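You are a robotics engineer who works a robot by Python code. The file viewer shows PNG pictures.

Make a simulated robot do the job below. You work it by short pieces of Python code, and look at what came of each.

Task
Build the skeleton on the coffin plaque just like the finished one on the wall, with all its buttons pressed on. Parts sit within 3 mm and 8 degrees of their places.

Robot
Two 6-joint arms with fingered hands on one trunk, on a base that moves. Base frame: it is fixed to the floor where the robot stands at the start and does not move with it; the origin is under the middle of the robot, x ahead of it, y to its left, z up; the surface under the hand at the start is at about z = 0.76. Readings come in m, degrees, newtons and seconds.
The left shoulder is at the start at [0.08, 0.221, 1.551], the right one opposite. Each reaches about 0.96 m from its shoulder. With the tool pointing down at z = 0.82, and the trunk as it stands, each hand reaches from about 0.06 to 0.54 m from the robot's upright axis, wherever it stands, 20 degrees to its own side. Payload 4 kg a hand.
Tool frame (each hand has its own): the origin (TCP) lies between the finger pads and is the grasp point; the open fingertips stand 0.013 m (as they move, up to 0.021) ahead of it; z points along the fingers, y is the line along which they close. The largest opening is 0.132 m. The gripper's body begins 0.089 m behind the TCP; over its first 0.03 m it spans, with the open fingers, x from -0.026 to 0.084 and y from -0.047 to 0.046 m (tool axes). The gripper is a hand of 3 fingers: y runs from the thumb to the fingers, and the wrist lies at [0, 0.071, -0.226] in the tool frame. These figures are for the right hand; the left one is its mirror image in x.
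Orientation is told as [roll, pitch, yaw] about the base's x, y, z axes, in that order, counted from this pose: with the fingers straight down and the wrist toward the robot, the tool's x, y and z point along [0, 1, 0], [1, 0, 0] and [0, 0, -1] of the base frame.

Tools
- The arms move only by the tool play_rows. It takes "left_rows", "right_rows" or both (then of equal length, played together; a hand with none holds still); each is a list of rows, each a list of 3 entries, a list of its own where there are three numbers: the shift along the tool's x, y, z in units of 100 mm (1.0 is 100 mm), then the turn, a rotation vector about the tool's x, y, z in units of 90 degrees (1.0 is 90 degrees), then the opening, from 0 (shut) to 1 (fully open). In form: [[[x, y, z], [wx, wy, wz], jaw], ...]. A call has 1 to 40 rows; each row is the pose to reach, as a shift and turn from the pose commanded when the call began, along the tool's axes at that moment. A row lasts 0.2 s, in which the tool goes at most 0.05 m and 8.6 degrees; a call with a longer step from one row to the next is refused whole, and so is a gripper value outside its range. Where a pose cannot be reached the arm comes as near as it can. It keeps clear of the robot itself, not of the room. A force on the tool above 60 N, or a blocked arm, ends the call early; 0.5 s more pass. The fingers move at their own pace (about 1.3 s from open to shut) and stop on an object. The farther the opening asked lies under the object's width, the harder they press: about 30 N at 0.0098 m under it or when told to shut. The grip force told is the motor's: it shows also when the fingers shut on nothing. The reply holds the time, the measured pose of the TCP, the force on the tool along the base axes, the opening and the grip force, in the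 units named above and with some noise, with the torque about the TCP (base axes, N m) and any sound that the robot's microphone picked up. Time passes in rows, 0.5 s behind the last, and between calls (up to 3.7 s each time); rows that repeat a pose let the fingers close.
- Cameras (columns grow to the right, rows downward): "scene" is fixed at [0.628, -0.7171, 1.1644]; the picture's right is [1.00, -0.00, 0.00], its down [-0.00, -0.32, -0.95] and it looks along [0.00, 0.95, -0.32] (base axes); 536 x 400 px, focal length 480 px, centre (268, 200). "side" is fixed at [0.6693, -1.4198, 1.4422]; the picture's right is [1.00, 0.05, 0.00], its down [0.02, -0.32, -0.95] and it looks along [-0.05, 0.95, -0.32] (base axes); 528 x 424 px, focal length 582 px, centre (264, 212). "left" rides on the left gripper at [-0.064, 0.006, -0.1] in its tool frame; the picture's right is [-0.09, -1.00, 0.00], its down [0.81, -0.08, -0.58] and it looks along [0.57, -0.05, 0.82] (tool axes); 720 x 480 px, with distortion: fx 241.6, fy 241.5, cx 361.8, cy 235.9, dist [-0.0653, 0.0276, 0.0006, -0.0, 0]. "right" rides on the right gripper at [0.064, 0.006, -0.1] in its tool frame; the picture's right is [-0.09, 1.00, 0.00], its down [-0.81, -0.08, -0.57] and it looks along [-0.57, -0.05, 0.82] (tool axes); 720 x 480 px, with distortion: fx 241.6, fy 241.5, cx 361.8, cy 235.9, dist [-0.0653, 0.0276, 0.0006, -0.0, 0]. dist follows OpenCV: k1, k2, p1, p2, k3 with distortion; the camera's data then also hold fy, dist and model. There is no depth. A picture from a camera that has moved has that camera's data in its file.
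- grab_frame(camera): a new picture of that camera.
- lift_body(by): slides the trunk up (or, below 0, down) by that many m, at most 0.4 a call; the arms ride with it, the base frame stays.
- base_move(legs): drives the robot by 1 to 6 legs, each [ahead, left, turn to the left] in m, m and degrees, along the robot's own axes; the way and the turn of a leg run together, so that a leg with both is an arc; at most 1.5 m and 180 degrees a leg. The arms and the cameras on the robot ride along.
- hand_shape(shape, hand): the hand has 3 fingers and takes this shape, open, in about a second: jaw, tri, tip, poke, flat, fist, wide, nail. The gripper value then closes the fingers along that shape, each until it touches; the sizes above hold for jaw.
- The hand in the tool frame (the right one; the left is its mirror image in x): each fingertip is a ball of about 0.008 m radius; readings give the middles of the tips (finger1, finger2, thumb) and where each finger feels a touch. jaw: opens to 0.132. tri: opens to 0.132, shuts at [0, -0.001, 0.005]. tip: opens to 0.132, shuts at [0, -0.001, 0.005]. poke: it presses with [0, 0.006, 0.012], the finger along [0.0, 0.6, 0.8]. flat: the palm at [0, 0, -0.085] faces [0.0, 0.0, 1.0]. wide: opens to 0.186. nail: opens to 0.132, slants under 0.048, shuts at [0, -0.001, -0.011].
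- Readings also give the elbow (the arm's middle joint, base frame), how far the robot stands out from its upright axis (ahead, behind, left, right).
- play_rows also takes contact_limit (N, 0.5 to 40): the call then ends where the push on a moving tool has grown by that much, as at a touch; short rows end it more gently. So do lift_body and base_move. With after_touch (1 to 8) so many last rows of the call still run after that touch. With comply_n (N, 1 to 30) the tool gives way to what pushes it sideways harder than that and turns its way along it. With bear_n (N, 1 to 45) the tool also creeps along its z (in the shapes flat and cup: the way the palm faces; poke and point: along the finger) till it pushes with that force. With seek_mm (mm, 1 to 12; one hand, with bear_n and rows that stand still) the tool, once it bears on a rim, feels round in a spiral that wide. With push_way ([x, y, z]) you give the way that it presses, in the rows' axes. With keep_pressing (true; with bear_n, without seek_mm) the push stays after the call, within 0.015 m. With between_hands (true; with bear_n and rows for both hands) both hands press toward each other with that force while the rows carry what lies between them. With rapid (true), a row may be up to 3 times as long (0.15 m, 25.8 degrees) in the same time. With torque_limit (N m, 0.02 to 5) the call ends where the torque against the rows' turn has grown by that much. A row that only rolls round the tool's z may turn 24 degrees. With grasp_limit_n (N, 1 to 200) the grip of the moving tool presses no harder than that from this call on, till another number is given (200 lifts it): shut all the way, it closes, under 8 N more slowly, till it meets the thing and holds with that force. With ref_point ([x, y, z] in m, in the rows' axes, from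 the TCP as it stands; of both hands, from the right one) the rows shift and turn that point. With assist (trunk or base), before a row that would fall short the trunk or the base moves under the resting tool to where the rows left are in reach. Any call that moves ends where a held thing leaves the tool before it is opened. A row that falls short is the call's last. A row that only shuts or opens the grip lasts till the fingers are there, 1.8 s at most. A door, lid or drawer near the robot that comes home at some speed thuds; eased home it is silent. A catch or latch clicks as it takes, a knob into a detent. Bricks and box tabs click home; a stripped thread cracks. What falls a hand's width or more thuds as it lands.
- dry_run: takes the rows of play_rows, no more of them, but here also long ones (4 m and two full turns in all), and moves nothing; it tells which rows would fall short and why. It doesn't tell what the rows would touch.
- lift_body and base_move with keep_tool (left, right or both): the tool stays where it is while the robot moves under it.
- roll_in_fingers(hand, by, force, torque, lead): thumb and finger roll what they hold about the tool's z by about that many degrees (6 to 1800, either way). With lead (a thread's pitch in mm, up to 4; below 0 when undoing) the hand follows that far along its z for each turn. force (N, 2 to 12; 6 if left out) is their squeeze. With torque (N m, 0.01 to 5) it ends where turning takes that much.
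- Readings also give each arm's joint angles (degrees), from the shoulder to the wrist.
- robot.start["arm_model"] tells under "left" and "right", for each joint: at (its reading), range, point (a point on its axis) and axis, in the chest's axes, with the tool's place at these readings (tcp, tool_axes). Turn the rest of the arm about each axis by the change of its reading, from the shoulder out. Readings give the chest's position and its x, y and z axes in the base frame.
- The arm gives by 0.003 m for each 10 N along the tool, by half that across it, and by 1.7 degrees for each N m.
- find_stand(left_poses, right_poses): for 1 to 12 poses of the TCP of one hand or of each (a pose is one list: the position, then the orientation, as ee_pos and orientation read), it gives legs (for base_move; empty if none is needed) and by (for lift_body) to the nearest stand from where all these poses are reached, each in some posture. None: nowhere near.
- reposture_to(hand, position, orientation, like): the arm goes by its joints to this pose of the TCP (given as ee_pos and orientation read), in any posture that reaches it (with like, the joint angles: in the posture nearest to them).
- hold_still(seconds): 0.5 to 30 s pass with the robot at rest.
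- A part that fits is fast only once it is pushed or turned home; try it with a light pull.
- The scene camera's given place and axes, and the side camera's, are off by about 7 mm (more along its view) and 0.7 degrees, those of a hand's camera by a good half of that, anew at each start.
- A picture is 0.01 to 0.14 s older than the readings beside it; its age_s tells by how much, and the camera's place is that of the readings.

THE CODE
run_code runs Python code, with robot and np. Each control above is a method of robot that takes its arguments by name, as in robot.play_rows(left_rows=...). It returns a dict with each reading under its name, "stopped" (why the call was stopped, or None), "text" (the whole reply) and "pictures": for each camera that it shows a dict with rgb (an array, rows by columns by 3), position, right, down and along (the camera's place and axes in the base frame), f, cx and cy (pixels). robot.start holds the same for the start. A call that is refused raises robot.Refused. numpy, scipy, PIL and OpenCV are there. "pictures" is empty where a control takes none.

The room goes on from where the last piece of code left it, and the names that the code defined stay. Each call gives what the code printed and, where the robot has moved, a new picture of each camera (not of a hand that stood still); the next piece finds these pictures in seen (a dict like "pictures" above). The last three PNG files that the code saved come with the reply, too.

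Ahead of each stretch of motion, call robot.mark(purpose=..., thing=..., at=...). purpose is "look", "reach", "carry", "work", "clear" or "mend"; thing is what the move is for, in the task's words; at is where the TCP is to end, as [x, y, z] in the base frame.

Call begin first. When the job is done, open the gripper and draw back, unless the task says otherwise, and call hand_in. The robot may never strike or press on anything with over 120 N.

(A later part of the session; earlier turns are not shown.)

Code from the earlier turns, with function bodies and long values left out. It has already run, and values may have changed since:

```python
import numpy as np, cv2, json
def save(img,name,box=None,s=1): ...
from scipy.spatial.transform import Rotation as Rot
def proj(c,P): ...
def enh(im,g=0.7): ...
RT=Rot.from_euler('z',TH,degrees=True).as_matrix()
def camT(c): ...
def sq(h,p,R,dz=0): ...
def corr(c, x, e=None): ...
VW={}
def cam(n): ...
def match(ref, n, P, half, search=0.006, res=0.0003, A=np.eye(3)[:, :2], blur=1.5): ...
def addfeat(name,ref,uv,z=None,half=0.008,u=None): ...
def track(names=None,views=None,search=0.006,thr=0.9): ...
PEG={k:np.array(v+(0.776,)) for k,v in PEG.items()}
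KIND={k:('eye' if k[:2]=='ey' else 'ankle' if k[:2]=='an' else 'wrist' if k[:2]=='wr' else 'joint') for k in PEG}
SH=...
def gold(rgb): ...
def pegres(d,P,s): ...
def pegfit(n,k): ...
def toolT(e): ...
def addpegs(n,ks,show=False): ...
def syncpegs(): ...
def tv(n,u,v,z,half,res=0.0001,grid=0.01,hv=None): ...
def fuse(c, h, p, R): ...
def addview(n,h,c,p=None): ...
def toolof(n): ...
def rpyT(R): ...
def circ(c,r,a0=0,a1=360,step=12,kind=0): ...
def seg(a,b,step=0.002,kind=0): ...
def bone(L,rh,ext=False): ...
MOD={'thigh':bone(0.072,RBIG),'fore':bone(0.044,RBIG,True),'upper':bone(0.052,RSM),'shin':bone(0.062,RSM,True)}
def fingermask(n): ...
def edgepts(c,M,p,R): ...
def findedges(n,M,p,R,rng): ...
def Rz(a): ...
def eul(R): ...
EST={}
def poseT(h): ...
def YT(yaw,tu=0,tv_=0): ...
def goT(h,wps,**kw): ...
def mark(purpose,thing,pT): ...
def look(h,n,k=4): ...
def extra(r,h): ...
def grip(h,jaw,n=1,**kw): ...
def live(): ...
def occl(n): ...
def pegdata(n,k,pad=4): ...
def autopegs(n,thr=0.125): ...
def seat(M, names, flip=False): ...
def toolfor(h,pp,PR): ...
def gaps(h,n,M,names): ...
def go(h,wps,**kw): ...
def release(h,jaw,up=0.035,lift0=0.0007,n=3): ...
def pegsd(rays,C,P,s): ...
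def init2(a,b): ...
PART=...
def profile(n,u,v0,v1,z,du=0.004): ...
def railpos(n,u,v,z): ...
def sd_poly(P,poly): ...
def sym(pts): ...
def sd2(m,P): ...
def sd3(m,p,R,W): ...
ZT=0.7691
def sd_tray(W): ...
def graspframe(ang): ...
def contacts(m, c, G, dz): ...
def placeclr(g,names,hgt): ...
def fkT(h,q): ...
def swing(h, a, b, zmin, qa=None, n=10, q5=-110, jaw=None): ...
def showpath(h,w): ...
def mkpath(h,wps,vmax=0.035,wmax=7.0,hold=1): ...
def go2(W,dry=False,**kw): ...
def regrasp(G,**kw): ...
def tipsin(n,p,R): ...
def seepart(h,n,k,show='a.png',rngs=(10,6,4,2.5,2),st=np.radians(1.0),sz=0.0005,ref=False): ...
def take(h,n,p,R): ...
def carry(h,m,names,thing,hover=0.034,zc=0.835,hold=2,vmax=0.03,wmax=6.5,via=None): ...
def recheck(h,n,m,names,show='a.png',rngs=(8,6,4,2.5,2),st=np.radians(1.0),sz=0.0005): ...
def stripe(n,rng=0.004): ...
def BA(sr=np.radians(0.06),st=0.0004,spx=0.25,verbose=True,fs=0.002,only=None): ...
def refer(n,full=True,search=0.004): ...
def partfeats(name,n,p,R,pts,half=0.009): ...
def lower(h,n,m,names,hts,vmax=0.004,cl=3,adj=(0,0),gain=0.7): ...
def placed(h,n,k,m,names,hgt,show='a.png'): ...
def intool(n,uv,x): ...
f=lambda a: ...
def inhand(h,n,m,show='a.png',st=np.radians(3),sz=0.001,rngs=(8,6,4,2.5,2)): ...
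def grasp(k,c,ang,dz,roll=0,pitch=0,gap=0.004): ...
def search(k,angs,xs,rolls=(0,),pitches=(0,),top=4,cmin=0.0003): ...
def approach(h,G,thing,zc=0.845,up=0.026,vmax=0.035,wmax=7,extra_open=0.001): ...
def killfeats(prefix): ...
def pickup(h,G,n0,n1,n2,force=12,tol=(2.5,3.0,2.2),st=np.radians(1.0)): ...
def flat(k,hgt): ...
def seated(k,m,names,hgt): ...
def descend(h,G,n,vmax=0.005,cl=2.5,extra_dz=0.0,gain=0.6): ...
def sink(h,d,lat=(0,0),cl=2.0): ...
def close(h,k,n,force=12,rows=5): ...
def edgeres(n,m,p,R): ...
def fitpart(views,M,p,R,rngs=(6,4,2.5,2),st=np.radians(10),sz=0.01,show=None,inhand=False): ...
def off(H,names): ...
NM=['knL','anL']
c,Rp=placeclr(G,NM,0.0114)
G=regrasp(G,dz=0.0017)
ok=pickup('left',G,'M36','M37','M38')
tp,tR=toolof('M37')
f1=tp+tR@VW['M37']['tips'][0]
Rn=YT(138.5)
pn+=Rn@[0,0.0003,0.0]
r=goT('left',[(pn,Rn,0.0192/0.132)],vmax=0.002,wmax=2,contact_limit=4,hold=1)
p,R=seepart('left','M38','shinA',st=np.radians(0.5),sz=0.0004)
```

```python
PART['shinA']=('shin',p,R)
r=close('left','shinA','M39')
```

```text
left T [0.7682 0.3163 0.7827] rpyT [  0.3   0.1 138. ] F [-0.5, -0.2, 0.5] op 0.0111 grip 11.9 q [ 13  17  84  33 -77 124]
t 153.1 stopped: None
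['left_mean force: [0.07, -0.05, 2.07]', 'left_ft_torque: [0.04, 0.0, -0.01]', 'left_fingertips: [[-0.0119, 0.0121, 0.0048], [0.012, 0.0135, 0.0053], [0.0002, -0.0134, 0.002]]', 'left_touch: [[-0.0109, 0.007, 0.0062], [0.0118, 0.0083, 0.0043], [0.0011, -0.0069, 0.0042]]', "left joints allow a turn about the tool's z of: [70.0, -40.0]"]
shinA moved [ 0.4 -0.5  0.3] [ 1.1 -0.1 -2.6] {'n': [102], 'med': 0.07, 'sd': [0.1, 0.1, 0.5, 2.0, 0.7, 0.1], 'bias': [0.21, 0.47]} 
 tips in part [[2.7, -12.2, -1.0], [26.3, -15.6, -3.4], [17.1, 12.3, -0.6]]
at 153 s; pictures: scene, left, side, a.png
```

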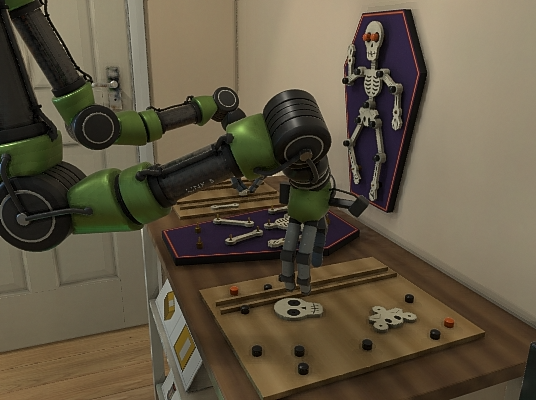

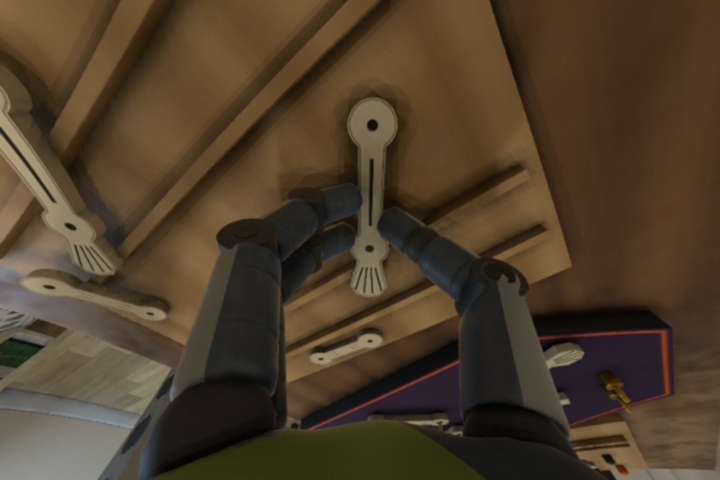

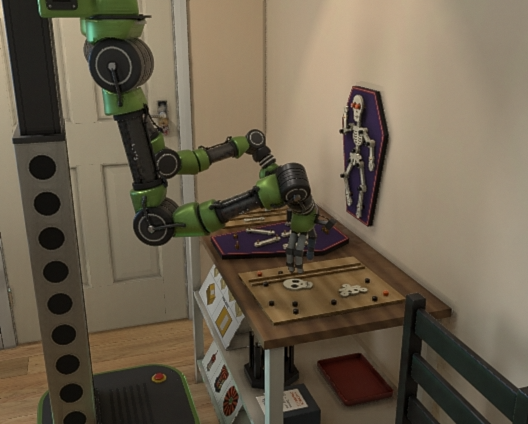

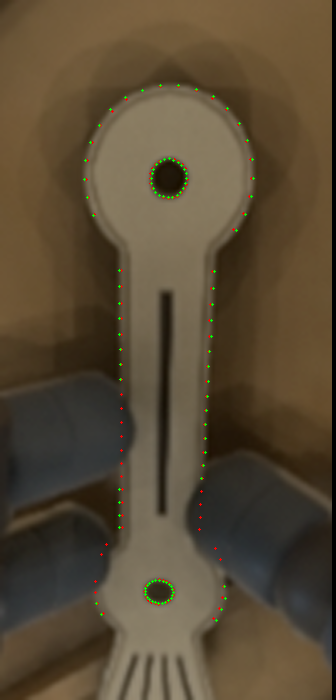

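```python
del PART['shinA']
carry('left','shin',NM,'shin',hover=0.032)
H=recheck('left','M40','shin',NM,st=np.radians(2),sz=0.001); print(off(H,NM))
```

```text
to [0.5777 0.071  0.818 ] [ -4.8  -3.1 115. ] [-24, -7, 118, 21, -80, 139] m29 [-24, -8, 114, 21, -76, 138] m33
left rows 16 unreached 0 margin 27.7 max joint step 5 end q [-24  -7 118  21 -80 139]
left T [0.5777 0.0697 0.8189] rpyT [ -4.7  -3.2 114.8] F [0.0, 0.7, -0.5] op 0.011 grip 11.5 q [-25  -7 119  20 -81 140]
t 156.4 stopped: None
['left_mean force: [0.2, 0.0, -0.06]', 'left_ft_torque: [0.01, -0.02, -0.02]', 'left_fingertips: [[-0.0119, 0.0121, 0.0048], [0.012, 0.0135, 0.0053], [0.0002, -0.0134, 0.002]]', 'left_touch: [[-0.0118, 0.006, 0.0051], [0.0121, 0.008, 0.0041], [0.0011, -0.0069, 0.0033]]', "left joints allow a turn about the tool's z of: [60.0, -20.0]"]
  M40 1 pts rms 0.04 worst tr_a 0.0; 11 line pts rms 0.05 e [ 0.02  0.   -0.01] [-0.1 -0.2 -0. ]
in hand moved [-0.   0.  -0.4] [0.4 0.7 0.3] {'n': [100], 'med': 0.08, 'sd': [0.1, 0.1, 0.4, 1.6, 0.6, 0.1], 'bias': [0.09, 0.42]}
part [   0.2    0.7 -150.3] hole bottoms minus pegs (mm): [[0.3, -0.7, 33.7], [0.7, -0.6, 33.0]]
[[ 0.33907158 -0.70688108]
 [ 0.73171398 -0.56752799]]
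at 156 s; pictures: scene, left, side, a.png
```

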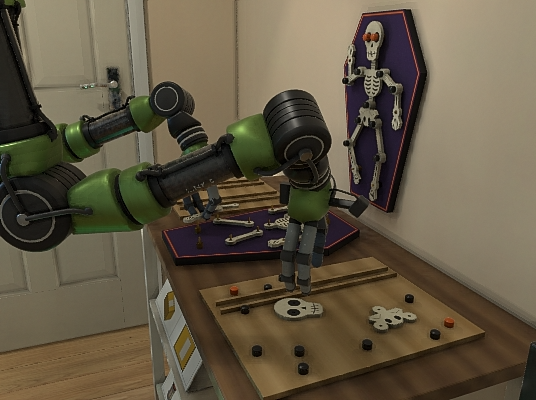

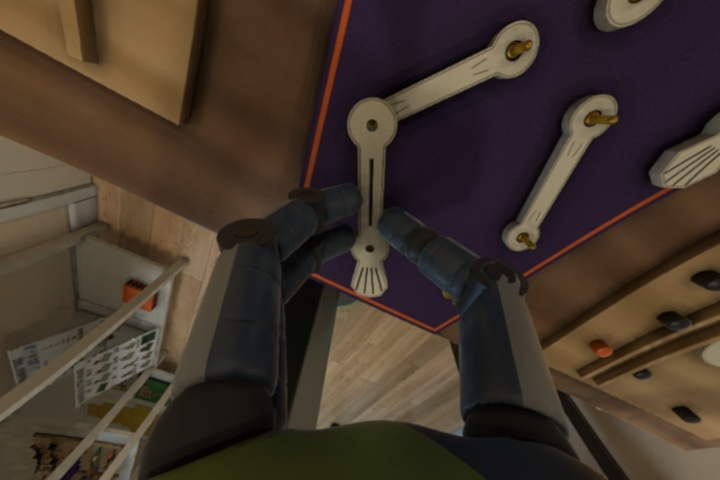

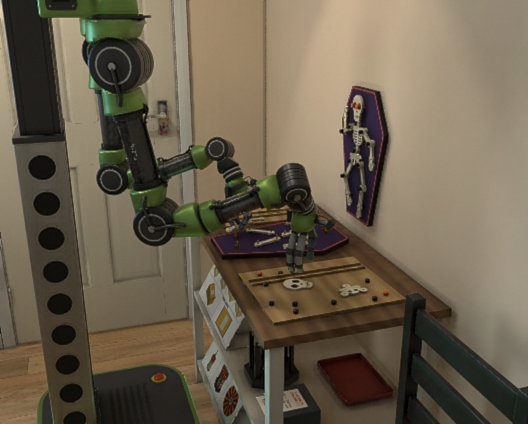

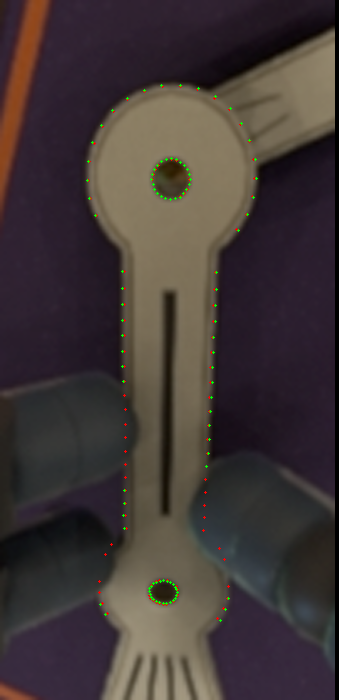

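```python
def pinshow(n,ks,s=10,half=22):
    c=cam(n); ims=[]
    for k in ks:
        P=PEG[k]; top=SH[KIND[k]][5]; u=proj(c,np.array([P+[0,0,z*1e-3] for z in (11,17,top*1e3)])); x0,y0=np.round(u[1]).astype(int)-half
        if x0<0 or y0<0 or x0+2*half>720 or y0+2*half>480: continue
        im=cv2.resize(enh(c['rgb'][y0:y0+2*half,x0:x0+2*half],0.7),None,fx=s,fy=s,interpolation=cv2.INTER_CUBIC)
        for a in u: cv2.circle(im,tuple(np.round((a-[x0,y0]+0.5)*s-0.5).astype(int)),2,(0,255,255),-1)
        ims.append(im)
    save(np.hstack(ims),'b.png')
pinshow('M40',['knL','hipL','hipR','knR'],s=7)
save((np.clip(gold(VW['M40']['c']['rgb']),0,1)*255).astype(np.uint8)[...,None].repeat(3,2),'c.png')
```

```text
at 156 s; pictures: b.png, c.png
```

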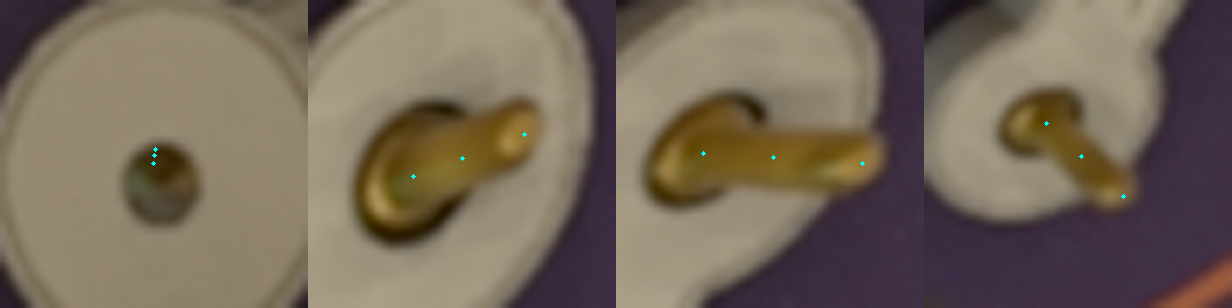

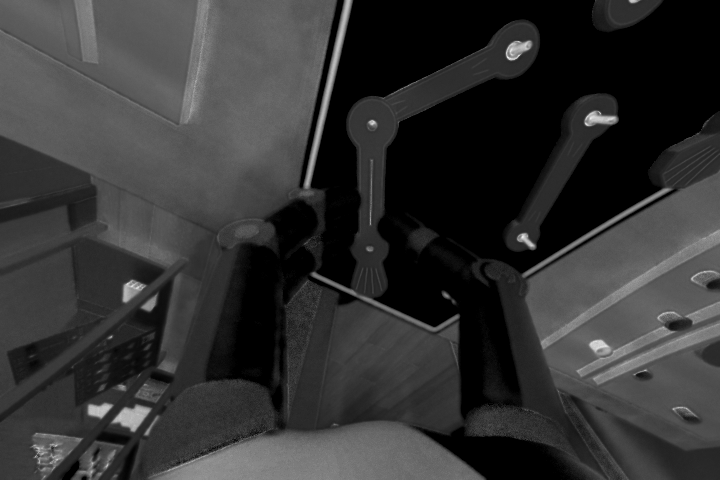

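```python
r=lower('left','M40','shin',NM,[0.026,0.017],vmax=0.003,cl=3,gain=0.8)
H=recheck('left','M41','shin',NM); print(off(H,NM))
```

```text
left rows 9 unreached 0 margin 29.2 max joint step 1 end q [-24  -7 115  22 -79 138]
left T [0.5783 0.0704 0.802 ] rpyT [ -3.9  -3.3 114.6] F [-0.7, 1.0, 0.7] op 0.0111 grip 12.1 q [-24  -7 116  21 -78 139]
t 158.4 stopped: None
['left_ft_torque: [-0.01, 0.0, -0.04]', 'left_fingertips: [[-0.0119, 0.0121, 0.0048], [0.012, 0.0135, 0.0053], [0.0002, -0.0134, 0.002]]', 'left_touch: [[-0.0122, 0.0066, 0.0036], [0.0123, 0.0077, 0.004], [0.0014, -0.0066, 0.0044]]', "left joints allow a turn about the tool's z of: [60.0, -20.0]"]
  M41 ; 11 line pts rms 0.07 e [-0.   -0.01 -0.  ] [ 0.2 -0.1  0.3]
in hand moved [ 0.  -0.1 -0.1] [-0.1 -0.1  0. ] {'n': [101], 'med': 0.06, 'sd': [0.1, 0.0, 0.3, 0.9, 0.5, 0.1], 'bias': [-0.12, 0.47]}
part [   0.1   -0.2 -150.2] hole bottoms minus pegs (mm): [[-0.0, -0.4, 15.8], [0.4, -0.4, 16.0]]
[[-0.03048091 -0.38630408]
 [ 0.43997783 -0.37572294]]
at 158 s; pictures: scene, left, side, a.png
```

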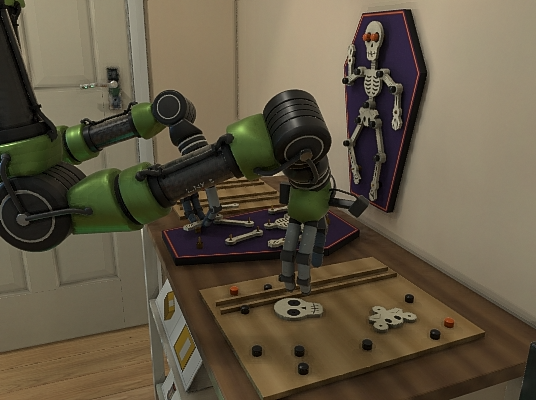

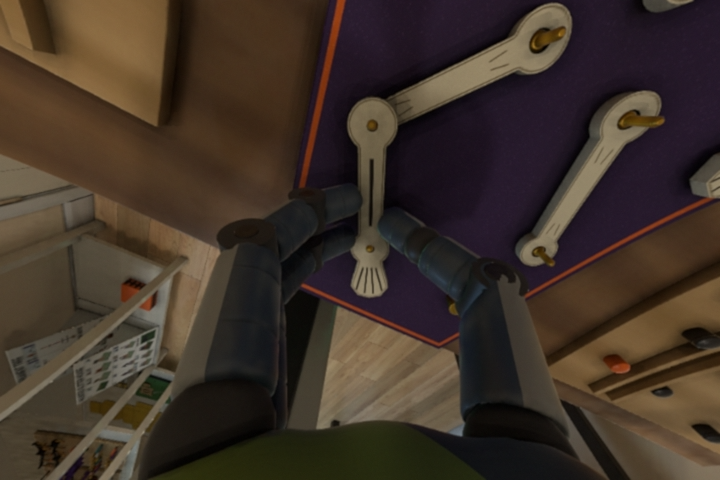

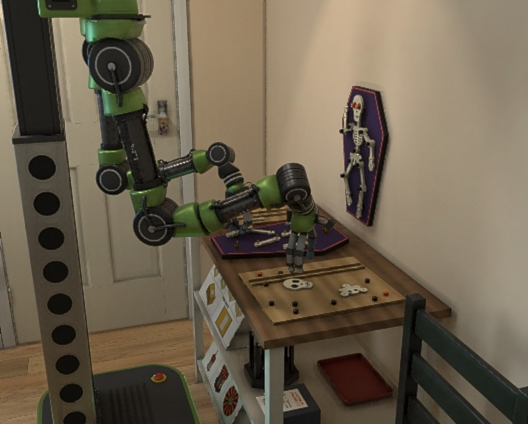

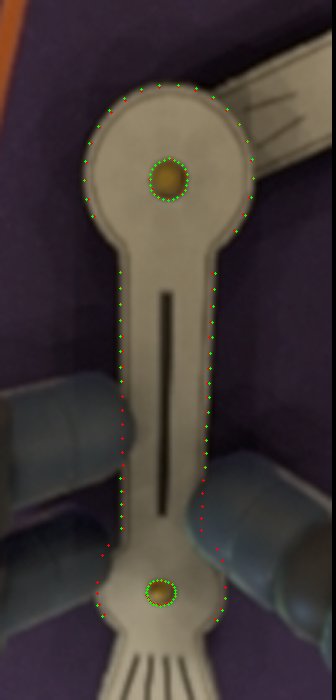

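```python
r=lower('left','M41','shin',NM,[0.0115],vmax=0.003,cl=2.5,gain=0.5)
mark('clear','shin',EST['left'][0]+np.array([0,0,0.04]))
release('left',0.2,0.04,lift0=0.0005)
placed('left','M42','shinL','shin',NM,0.0114)
```

```text
left rows 4 unreached 0 margin 31.8 max joint step 1 end q [-24  -7 115  22 -78 137]
left T [0.5781 0.07   0.7979] rpyT [ -4.3  -3.3 114.6] F [-0.8, 0.5, 0.3] op 0.0111 grip 12.2 q [-25  -7 116  21 -78 138]
t 160.0 stopped: None
['left_ft_torque: [0.04, 0.02, -0.02]', 'left_fingertips: [[-0.0119, 0.0121, 0.0048], [0.012, 0.0135, 0.0053], [0.0002, -0.0134, 0.002]]', 'left_touch: [[-0.0122, 0.0057, 0.004], [0.0123, 0.0074, 0.0044], [0.0015, -0.0071, 0.0037]]', "left joints allow a turn about the tool's z of: [60.0, -30.0]"]
left T [0.5794 0.0712 0.84  ] rpyT [ -4.3  -3.3 114.6] F [1.1, 0.2, 0.1] op 0.0267 grip 0.1 q [-24  -6 121  20 -84 141]
t 162.8 stopped: None
['left_ft_torque: [0.02, -0.01, 0.02]', 'left_fingertips: [[-0.0115, 0.0211, 0.0055], [0.0113, 0.0207, 0.0057], [0.0003, -0.0221, 0.004]]', "left joints allow a turn about the tool's z of: [50.0, -30.0]"]
  M42 1 pts rms 0.21 worst tr_a 0.2; 12 line pts rms 0.06 e [ 0.    0.03 -0.  ] [-0.2 -0.2 -0.2]
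shinL [   0.6    1.2 -150.2] {'n': [116], 'med': 0.1, 'sd': [0.1, 0.1, 0.7, 2.1, 0.9, 0.1], 'bias': [-0.05, 0.25]} 
 holes minus pegs [[0.1, 0.2, 13.4], [0.6, 0.2, 12.1]]
at 163 s; pictures: scene, left, side, a.png
```

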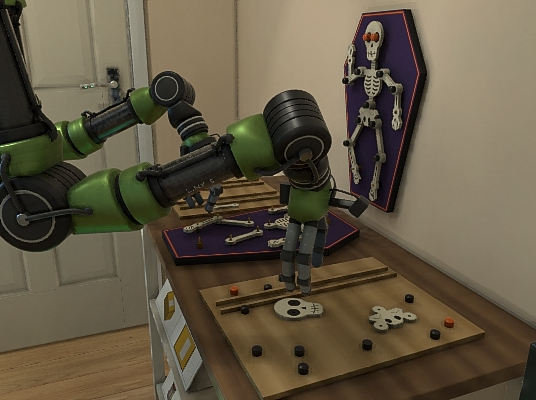

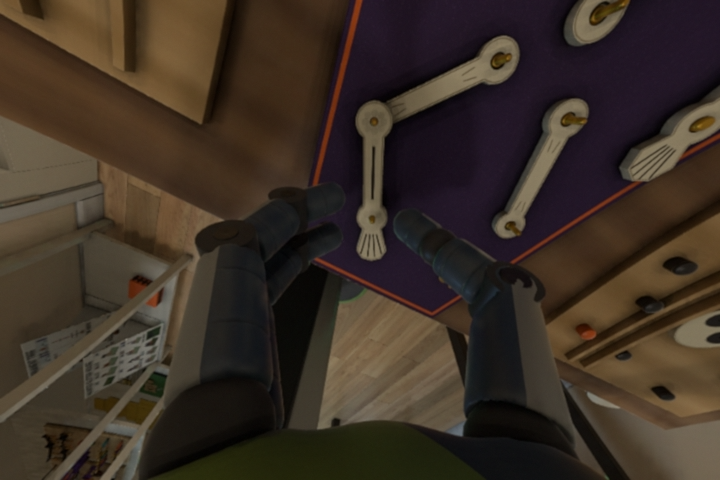

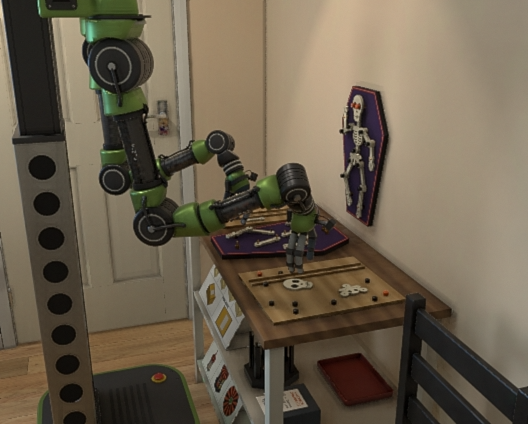

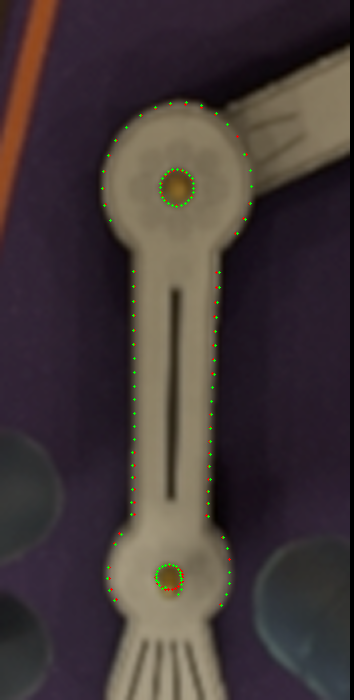

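```python
seated('shinL','shin',NM,0.0114)
for k,vs,f in (('shinB',['M36','M37','M39'],'a.png'),('upB',['M36','M39','M35'],'b.png'),('upA',['M36','M39'],'c.png')):
    m,p,R=PART[k]; p1,R1,info=fitpart(vs,MOD[m],p,R,st=np.radians(3),sz=0.002,show=f); print(k,np.round(p1,4),eul(R1),np.round((p1-p)*1e3,1),info)
```

```text
shinB [0.6683 0.4296 0.7834] [  -2.6    0.2 -138.7] [ 0.6 -0.2  0.6] {'n': [114, 60, 62], 'med': 0.15, 'sd': [0.4, 0.2, 0.4, 0.7, 0.4, 0.3], 'bias': [0.31, 0.49]}
upB [0.5903 0.3733 0.7814] [  1.3 -10.   93.2] [ 0.3 -0.  -0.7] {'n': [92, 90, 87], 'med': 0.17, 'sd': [0.2, 0.1, 0.1, 0.9, 0.2, 0.3], 'bias': [0.15, 0.0]}
upA [0.6779 0.2259 0.7785] [-0.5 -1.5 -1.5] [3.1 4.4 3.5] {'n': [82, 84], 'med': 0.11, 'sd': [0.9, 1.0, 0.8, 1.4, 0.4, 0.6], 'bias': [0.21, 0.06]}
at 163 s; pictures: a.png, b.png, c.png
```

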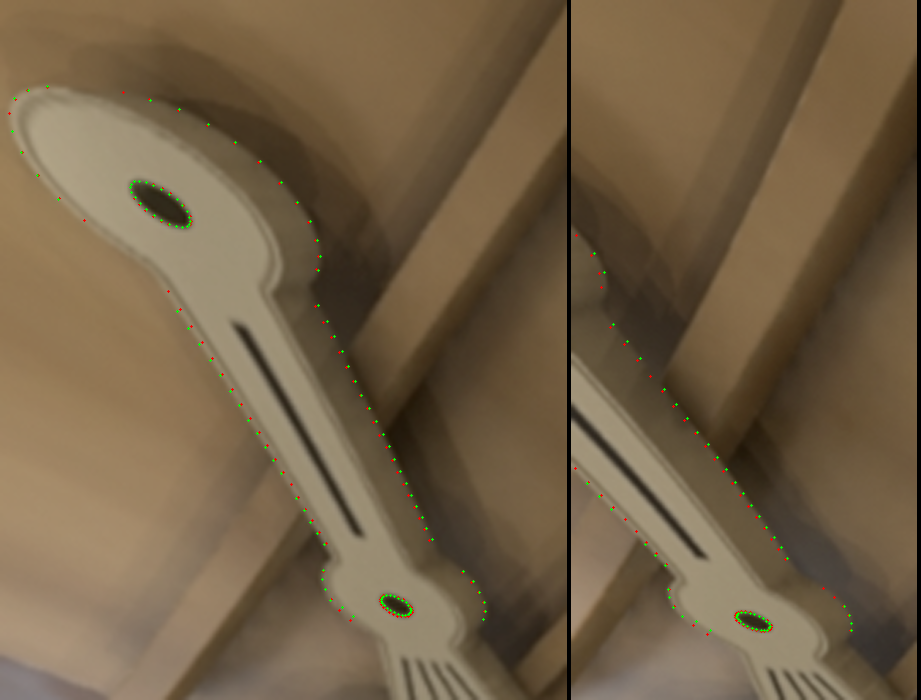

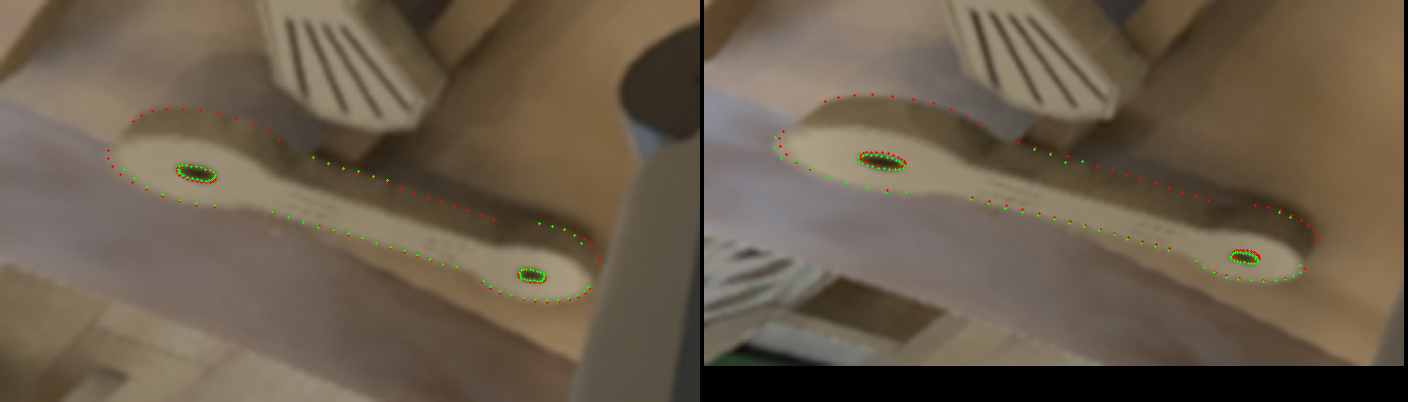

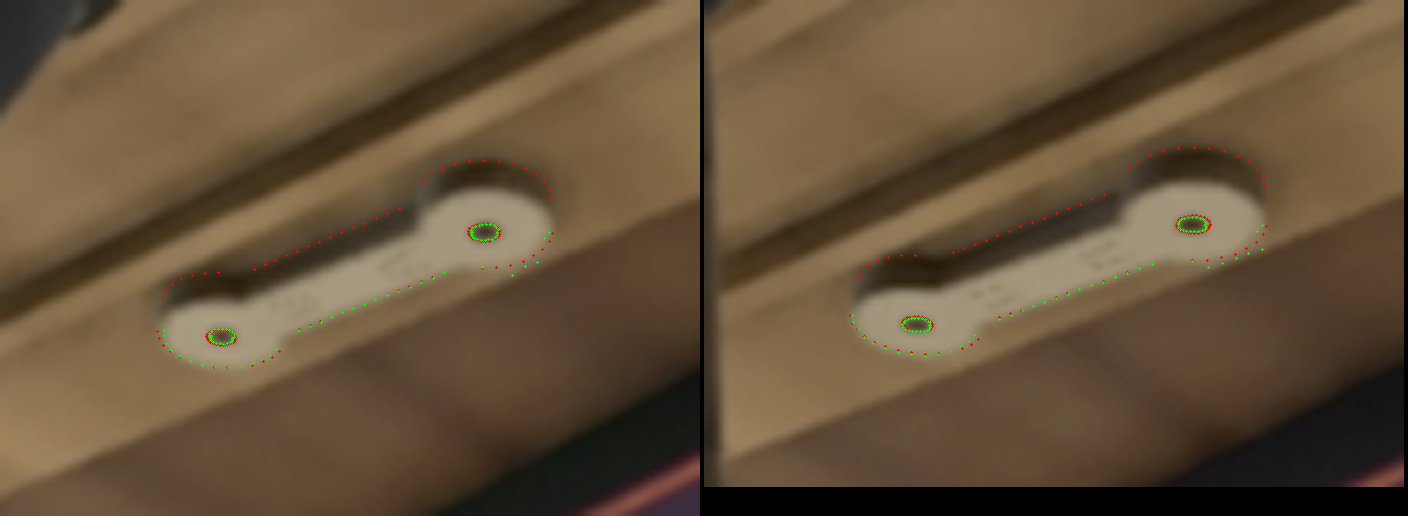

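```python
PART['shinB']=('shin',np.array([0.6683,0.4296,0.7831]),Rz(-138.7))
m,p,R=PART['upB']; PART['upB']=('upper',np.array([0.5903,0.3733,0.7816]),Rz(93.2)@Rot.from_euler('y',-10,degrees=True).as_matrix()); print(eul(PART['upB'][2]))
NM=['knR','anR']
for ang in (-75,-70,-65,-60,-55):
  for x in (-31,-33):
    g=grasp('shinB',(x*1e-3,0),ang,0.0012,gap=0.003); c,Rp=placeclr(g,NM,0.0114)
    print(ang,x,'clr',np.round(g['clr']*1e3,1),'y',np.round(g['y']*1e3,1),'tips',np.round(g['tips'][:,0,:2]*1e3).tolist(),np.round(rpyT(g['R'])),sq('left',g['tcp'],RT@g['R']),'| place',np.round(c*1e3,1),np.round(rpyT(Rp)),sq('left',np.array([0.61,-0.029,0.80]),RT@Rp))
```

```text
[  0.  -10.   93.2]
-75 -31 clr [ 3.4  3.4 -1.8] y [ 17.  13. -17.] tips [[-15.0, -13.0], [-39.0, -15.0], [-36.0, 17.0]] [  0.   0. 146.] [31, 13, 89, 36, -84, 117] m31 | place [ 3.2 -2.1  0.7] [ 0.  0. 97.] [-30, 7, 100, 32, -81, 128] m34
-75 -33 clr [ 3.4  3.4 -0.6] y [ 16.7  11.1 -16.7] tips [[-17.0, -13.0], [-42.0, -14.0], [-37.0, 16.0]] [  0.   0. 146.] [31, 13, 88, 36, -84, 117] m31 | place [ 1.8 -3.1  0.7] [ 0.  0. 97.] [-30, 7, 100, 32, -81, 128] m34
-70 -31 clr [ 3.4  3.4 -0.7] y [ 17.8  12.2 -17.8] tips [[-13.0, -13.0], [-38.0, -16.0], [-37.0, 16.0]] [  0.   0. 151.] [31, 12, 90, 34, -81, 121] m34 | place [ 4.4 -1.3  0.7] [  0.   0. 102.] [-30, 6, 101, 30, -79, 133] m36
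-70 -33 clr [3.4 3.4 0.8] y [ 17.4  10.4 -17.4] tips [[-15.0, -13.0], [-40.0, -15.0], [-39.0, 16.0]] [  0.   0. 151.] [31, 12, 90, 34, -81, 121] m34 | place [ 3.  -2.7  0.6] [  0.   0. 102.] [-30, 6, 101, 30, -79, 133] m36
-65 -31 clr [3.4 3.4 0.7] y [ 18.6  11.4 -18.6] tips [[-12.0, -13.0], [-37.0, -16.0], [-38.0, 16.0]] [  0.   0. 156.] [31, 11, 91, 32, -79, 126] m36 | place [ 5.7 -0.4  0.6] [  0.   0. 107.] [-31, 5, 101, 27, -77, 138] m34
-65 -33 clr [3.4 3.4 2. ] y [ 18.1   9.7 -18.1] tips [[-14.0, -13.0], [-39.0, -15.0], [-40.0, 15.0]] [  0.   0. 156.] [31, 12, 91, 32, -79, 126] m36 | place [ 4.2 -1.9  0.6] [  0.   0. 107.] [-31, 5, 101, 27, -77, 138] m34
-60 -31 clr [3.4 3.4 2. ] y [ 19.6  10.4 -19.6] tips [[-10.0, -13.0], [-35.0, -17.0], [-40.0, 15.0]] [  0.   0. 161.] [30, 10, 92, 30, -76, 131] m39 | place [7.3 0.2 0.6] [  0.   0. 112.] [-31, 5, 102, 24, -74, 143] m29
-60 -33 clr [3.4 3.4 2. ] y [ 19.1   9.1 -19.1] tips [[-12.0, -13.0], [-37.0, -16.0], [-41.0, 14.0]] [  0.   0. 161.] [30, 11, 92, 30, -76, 131] m39 | place [ 5.7 -1.   0.7] [  0.   0. 112.] [-31, 5, 102, 24, -74, 143] m29
-55 -31 clr [2.7 3.4 2. ] y [ 20.8   9.2 -20.8] tips [[-7.0, -13.0], [-34.0, -17.0], [-41.0, 14.0]] [  0.   0. 166.] [30, 10, 93, 28, -74, 136] m36 | place [7.8 0.2 0.6] [  0.   0. 117.] [-32, 4, 103, 21, -72, 148] m24
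-55 -33 clr [3.4 3.4 2. ] y [ 20.2   8.  -20.2] tips [[-9.0, -13.0], [-36.0, -17.0], [-42.0, 13.0]] [  0.   0. 166.] [30, 10, 93, 28, -74, 135] m37 | place [ 7.7 -0.1  0.6] [  0.   0. 117.] [-32, 4, 103, 21, -72, 148] m24
at 163 s; pictures: none, as the robot has not moved
```

```python
from scipy.optimize import linprog
def mureq(g):
    m=g['m']; T=g['tips'][:,0,:2]; e=1e-4; N=[];C=[]
    for t in T:
        n=np.array([sd2(m,t+[e,0])-sd2(m,t-[e,0]),sd2(m,t+[0,e])-sd2(m,t-[0,e])]); n/=np.linalg.norm(n); N.append(-n); C.append(t-n*sd2(m,t))
    y=g['Rh'].T[:2,1]; y=y/np.linalg.norm(y); s=[-1,-1,1]
    for mu in np.arange(0,1.3,0.04):
        D=[];ix=[]
        for i in range(3):
            tt=np.array([-N[i][1],N[i][0]])
            for sg in (-1,1): D.append(N[i]+sg*mu*tt); ix.append(i)
        A=np.array([[d[0],d[1],(C[i][0]*d[1]-C[i][1]*d[0])*100] for d,i in zip(D,ix)]).T
        Y=np.array([[s[j]*(d@y)*(i==j) for d,i in zip(D,ix)] for j in range(3)])
        r=linprog(np.zeros(6),A_ub=-Y[:2],b_ub=[-0.35,-0.35],A_eq=np.r_[A,Y[2:]],b_eq=[0,0,0,1])
        if r.status==0: return mu
    return 9
out=[]
for ang in range(-135,-39,5):
    for x in list(range(-38,-20,1))+list(range(20,64,2)):
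        g=grasp('shinB',(x*1e-3,0),ang,0.0018,gap=0.0025)
        if g is None or g['clr'].min()<-0.0002: continue
        out.append((mureq(g),ang,x,np.round(g['clr']*1e3,1),np.round(g['y']*1e3,1),np.round(g['tips'][:,0,:2]*1e3).tolist()))
out.sort(key=lambda a:a[0])
for o in out[:25]: print(o)
```

```text
(np.float64(0.24), -80, -35, array([4. , 4. , 0.3]), array([ 16.2,   7.8, -16.2]), [[-20.0, -14.0], [-45.0, -10.0], [-38.0, 16.0]])
(np.float64(0.36), -75, -36, array([4. , 4. , 2.3]), array([ 16.3,   5.1, -16.3]), [[-20.0, -14.0], [-46.0, -9.0], [-40.0, 15.0]])
(np.float64(0.4), -85, -36, array([ 4. ,  4. , -0.2]), array([ 16.3,   4.5, -16.3]), [[-23.0, -15.0], [-48.0, -6.0], [-37.0, 16.0]])
(np.float64(0.4), -80, -36, array([4., 4., 1.]), array([ 16.3,   4.7, -16.3]), [[-21.0, -14.0], [-47.0, -7.0], [-39.0, 16.0]])
(np.float64(0.64), -60, -27, array([ 2. ,  4. , -0.1]), array([ 20.4,  11.8, -20.4]), [[-6.0, -13.0], [-31.0, -17.0], [-36.0, 16.0]])
(np.float64(0.68), -65, -29, array([ 4. ,  4. , -0.2]), array([ 19. ,  12.4, -19. ]), [[-10.0, -13.0], [-34.0, -17.0], [-37.0, 16.0]])
(np.float64(0.68), -60, -28, array([2.6, 4. , 0.5]), array([ 20.3,  11.7, -20.3]), [[-7.0, -13.0], [-32.0, -17.0], [-37.0, 16.0]])
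(np.float64(0.68), -55, -26, array([0.1, 4. , 0.7]), array([ 22. ,  10.4, -22. ]), [[-2.0, -13.0], [-29.0, -17.0], [-37.0, 16.0]])
(np.float64(0.72), -70, -31, array([ 4. ,  4. , -0.1]), array([ 17.8,  12.2, -17.8]), [[-13.0, -13.0], [-38.0, -16.0], [-37.0, 16.0]])
(np.float64(0.72), -65, -30, array([4. , 4. , 0.5]), array([ 18.8,  12. , -18.8]), [[-11.0, -13.0], [-35.0, -17.0], [-38.0, 16.0]])
(np.float64(0.72), -55, -27, array([0.7, 4. , 1.3]), array([ 21.8,  10.4, -21.8]), [[-3.0, -13.0], [-29.0, -17.0], [-38.0, 16.0]])
(np.float64(0.76), -70, -32, array([4. , 4. , 0.6]), array([ 17.6,  11.4, -17.6]), [[-14.0, -13.0], [-39.0, -15.0], [-38.0, 16.0]])
(np.float64(0.76), -65, -31, array([4. , 4. , 1.2]), array([ 18.6,  11.4, -18.6]), [[-12.0, -13.0], [-37.0, -16.0], [-38.0, 16.0]])
(np.float64(0.76), -60, -29, array([3.2, 4. , 1.1]), array([ 20.1,  11.3, -20.1]), [[-8.0, -13.0], [-33.0, -17.0], [-38.0, 16.0]])
(np.float64(0.76), -55, -28, array([1.2, 4. , 2. ]), array([ 21.6,  10.2, -21.6]), [[-4.0, -13.0], [-30.0, -17.0], [-39.0, 16.0]])
(np.float64(0.8), -110, 54, array([3.9, 0.7, 1.3]), array([ 13.1,  20.7, -20.7]), [[60.0, -18.0], [35.0, -17.0], [60.0, 18.0]])
(np.float64(0.8), -75, -33, array([4., 4., 0.]), array([ 16.7,  11.1, -16.7]), [[-17.0, -13.0], [-42.0, -14.0], [-37.0, 16.0]])
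(np.float64(0.8), -60, -30, array([3.8, 4. , 1.9]), array([ 19.8,  11. , -19.8]), [[-9.0, -13.0], [-34.0, -17.0], [-39.0, 15.0]])
(np.float64(0.8), -55, -29, array([1.8, 4. , 2.6]), array([ 21.3,   9.9, -21.3]), [[-5.0, -13.0], [-31.0, -17.0], [-40.0, 15.0]])
(np.float64(0.84), -70, -33, array([4. , 4. , 1.3]), array([ 17.4,  10.4, -17.4]), [[-15.0, -13.0], [-40.0, -15.0], [-39.0, 16.0]])
(np.float64(0.84), -65, -32, array([4. , 4. , 1.9]), array([ 18.4,  10.8, -18.4]), [[-13.0, -13.0], [-38.0, -16.0], [-39.0, 15.0]])
(np.float64(0.84), -60, -31, array([4. , 4. , 2.6]), array([ 19.6,  10.4, -19.6]), [[-10.0, -13.0], [-35.0, -17.0], [-40.0, 15.0]])
(np.float64(0.88), -75, -34, array([4. , 4. , 0.7]), array([ 16.5,   9.7, -16.5]), [[-18.0, -13.0], [-43.0, -13.0], [-38.0, 16.0]])
(np.float64(0.88), -55, -30, array([2.4, 4. , 2.6]), array([ 21.1,   9.7, -21.1]), [[-6.0, -13.0], [-32.0, -17.0], [-40.0, 15.0]])
(np.float64(0.92), -70, -34, array([4., 4., 2.]), array([ 17.2,   9.2, -17.2]), [[-16.0, -13.0], [-42.0, -14.0], [-40.0, 15.0]])
at 163 s; pictures: none, as the robot has not moved
```

```python
G=grasp('shinB',(-0.0347,0),-78,0.0015,gap=0.003); print(np.round(G['clr']*1e3,1),G['open'],np.round(G['tcp'],4),np.round(rpyT(G['R'])),mureq(G))
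killfeats('sB_')
approach('left',G,'shin',zc=0.845,extra_open=0.0)
p,R=seepart('left','M43','shinB',ref=True,st=np.radians(1),sz=0.0005)
```

```text
[3.7 3.7 0.1] 0.02219999999999662 [0.6944 0.4524 0.7866] [  0.   0. 143.] 0.24
left rows 16 unreached 0 margin 21.4 max joint step 6 end q [ 31  15  91  37 -89 117]
left T [0.6939 0.4514 0.8106] rpyT [  0.1   0.1 142.9] F [-0.6, -0.4, 0.3] op 0.0236 grip 0.1 q [ 32  14  93  37 -90 117]
t 166.0 stopped: None
['left_mean force: [-0.19, 0.09, -0.19]', 'left_ft_torque: [0.01, -0.01, 0.01]', 'left_fingertips: [[-0.0123, 0.0196, 0.0058], [0.0124, 0.0182, 0.0048], [0.0001, -0.0203, 0.0038]]', "left joints allow a turn about the tool's z of: [40.0, -50.0]"]
  M43 2 pts rms 0.09 worst tr_c 0.1; 5 line pts rms 0.04 e [ 0.02 -0.03 -0.01] [-0.1 -0.   0.1]
shinB moved [-0.3  0.4  0.1] [ 0.3 -0.1  0.2] {'n': [115], 'med': 0.08, 'sd': [0.2, 0.3, 0.5, 0.9, 0.3, 0.1], 'bias': [0.31, 0.23]} 
 tips in part [[-41.2, -21.8, 21.6], [-17.3, -15.5, 22.6], [-36.9, 19.8, 23.4]]
at 166 s; pictures: scene, left, side, a.png
```

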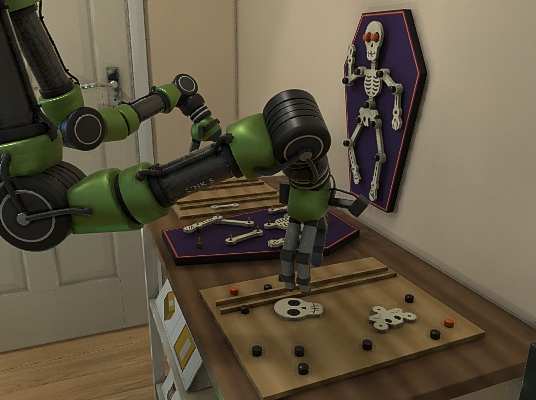

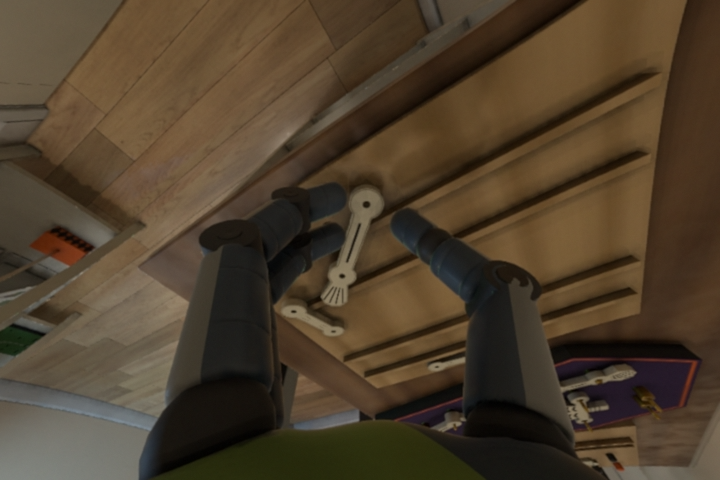

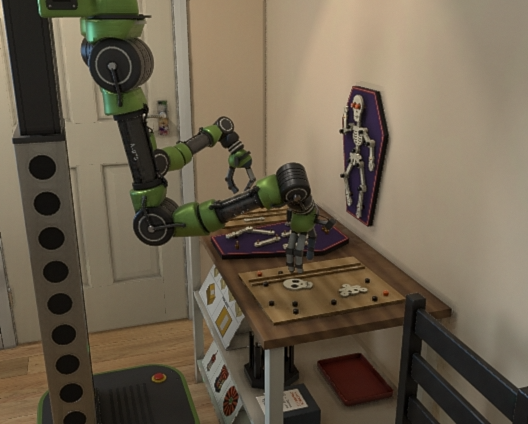

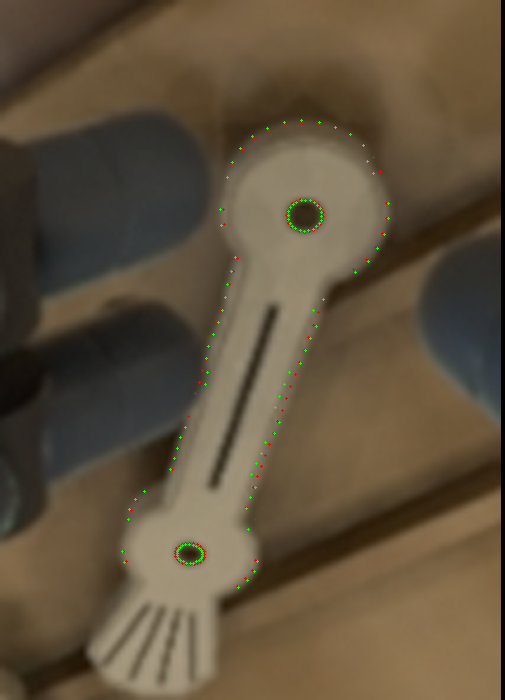

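```python
PART['shinB']=('shin',p,R); G=regrasp(G); print(np.round(G['clr']*1e3,1), np.round(p+G['tips'][:,-1]@R.T,4))
save(np.hstack([tv('M43',0.705,0.44,0.777,0.035,res=0.0001,grid=0.005),tv('M36',0.705,0.44,0.777,0.035,res=0.0001,grid=0.005)]),'b.png')
```

```text
[3.6 3.5 0.6] [[0.6716 0.4546 0.7815]
 [0.6859 0.4739 0.7815]
 [0.7094 0.4415 0.7817]]
at 166 s; pictures: b.png
```

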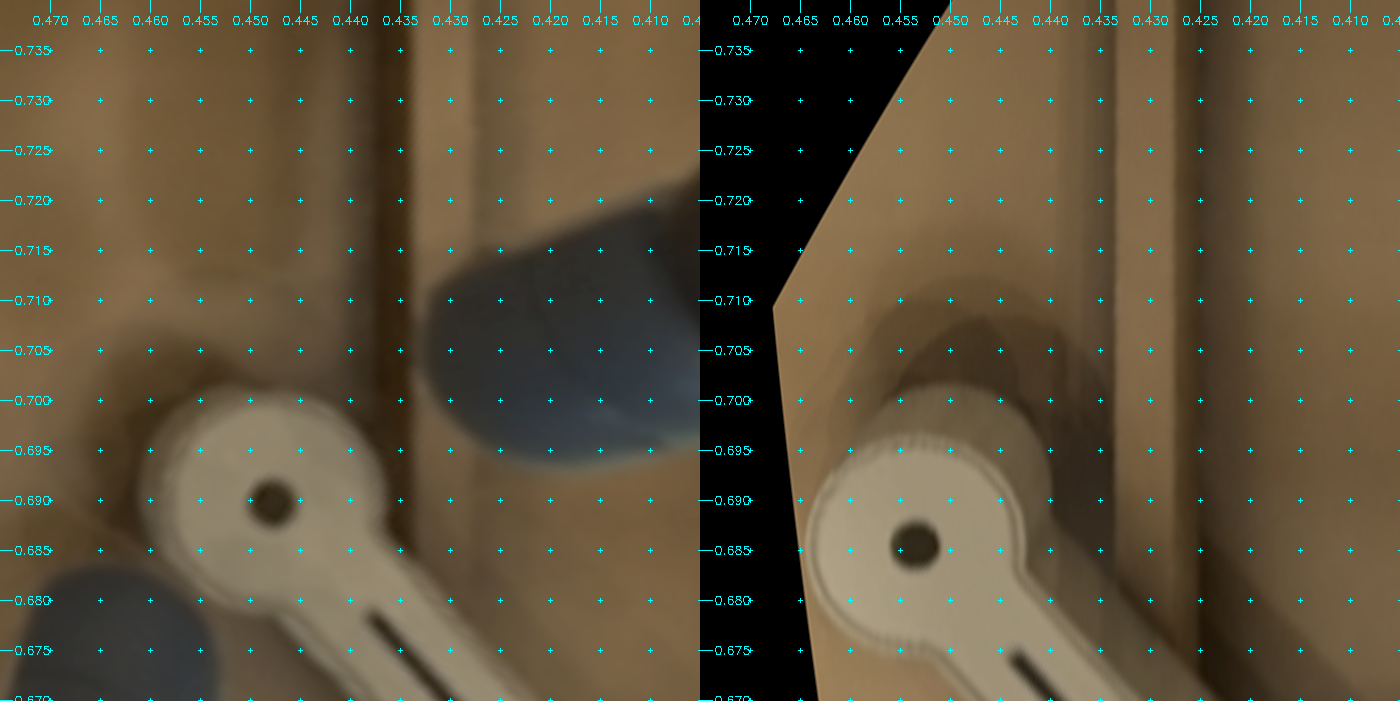

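```python
G=regrasp(G,c=(-0.0343,0),dz=0.0012)
ok=pickup('left',G,'M43','M44','M45',tol=(1.6,3.0,2.0)); print(ok)
```

```text
left rows 8 unreached 0 margin 26.0 max joint step 1 end q [ 32  14  88  37 -86 114]
left T [0.6953 0.4535 0.7862] rpyT [  0.3   0.  144. ] F [-1.8, 1.3, 1.4] op 0.0216 grip 0.0 q [ 31  13  89  37 -86 115]
t 168.4 stopped: stopped in row 8 (left hand): the force on the tool changed by as much as was asked; the commanded pose now lies on the row's line, as far along as the tool got
['left_ft_torque: [0.01, -0.04, 0.01]', 'left_fingertips: [[-0.0123, 0.0196, 0.0058], [0.0124, 0.0182, 0.0048], [0.0001, -0.0203, 0.0038]]', 'left_touch: [-, -, [0.0051, -0.0263, 0.0098]]', "left joints allow a turn about the tool's z of: [50.0, -50.0]", "stopped in row 8 (left hand): the force on the tool changed by as much as was asked; the commanded pose now lies on the row's line, as far along as the tool got"]
shinB moved [-0.5 -0.5  0. ] [0.1 0.1 0.1] {'n': [113], 'med': 0.1, 'sd': [0.2, 0.3, 0.4, 0.5, 0.2, 0.1], 'bias': [0.29, 0.29]} 
 tips in part [[-42.9, -22.1, -2.4], [-19.1, -15.4, -1.3], [-39.4, 19.6, -0.6]]
tips off plan (tool axes) [-0.8 -0.3 -0.6] heights over mid [0.6 1.7 2.4]
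left T [0.6955 0.4533 0.7861] rpyT [  0.3   0.  143.9] F [0.3, -0.1, 0.8] op 0.0108 grip 5.5 q [ 31  13  89  37 -86 115]
t 170.2 stopped: None
['left_mean force: [-0.08, 0.13, 0.16]', 'left_ft_torque: [-0.01, -0.03, -0.01]', 'left_fingertips: [[-0.0122, 0.0035, 0.0032], [0.0119, 0.0176, 0.0054], [-0.0002, -0.0135, 0.003]]', 'left_touch: [-, [0.0102, 0.0135, 0.0045], [0.0018, -0.0062, 0.0033]]', "left joints allow a turn about the tool's z of: [50.0, -50.0]"]
shinB moved [-3.9  1.   0.3] [ 5.5  0.2 -3. ] {'n': [97], 'med': 0.12, 'sd': [0.5, 0.6, 0.9, 1.3, 0.5, 0.2], 'bias': [0.26, 0.3]} 
 tips in part [[-48.4, -5.3, 0.0], [-21.4, -12.6, -1.2], [-41.4, 14.2, -1.8]]
True
at 170 s; pictures: scene, left, side, a.png
```

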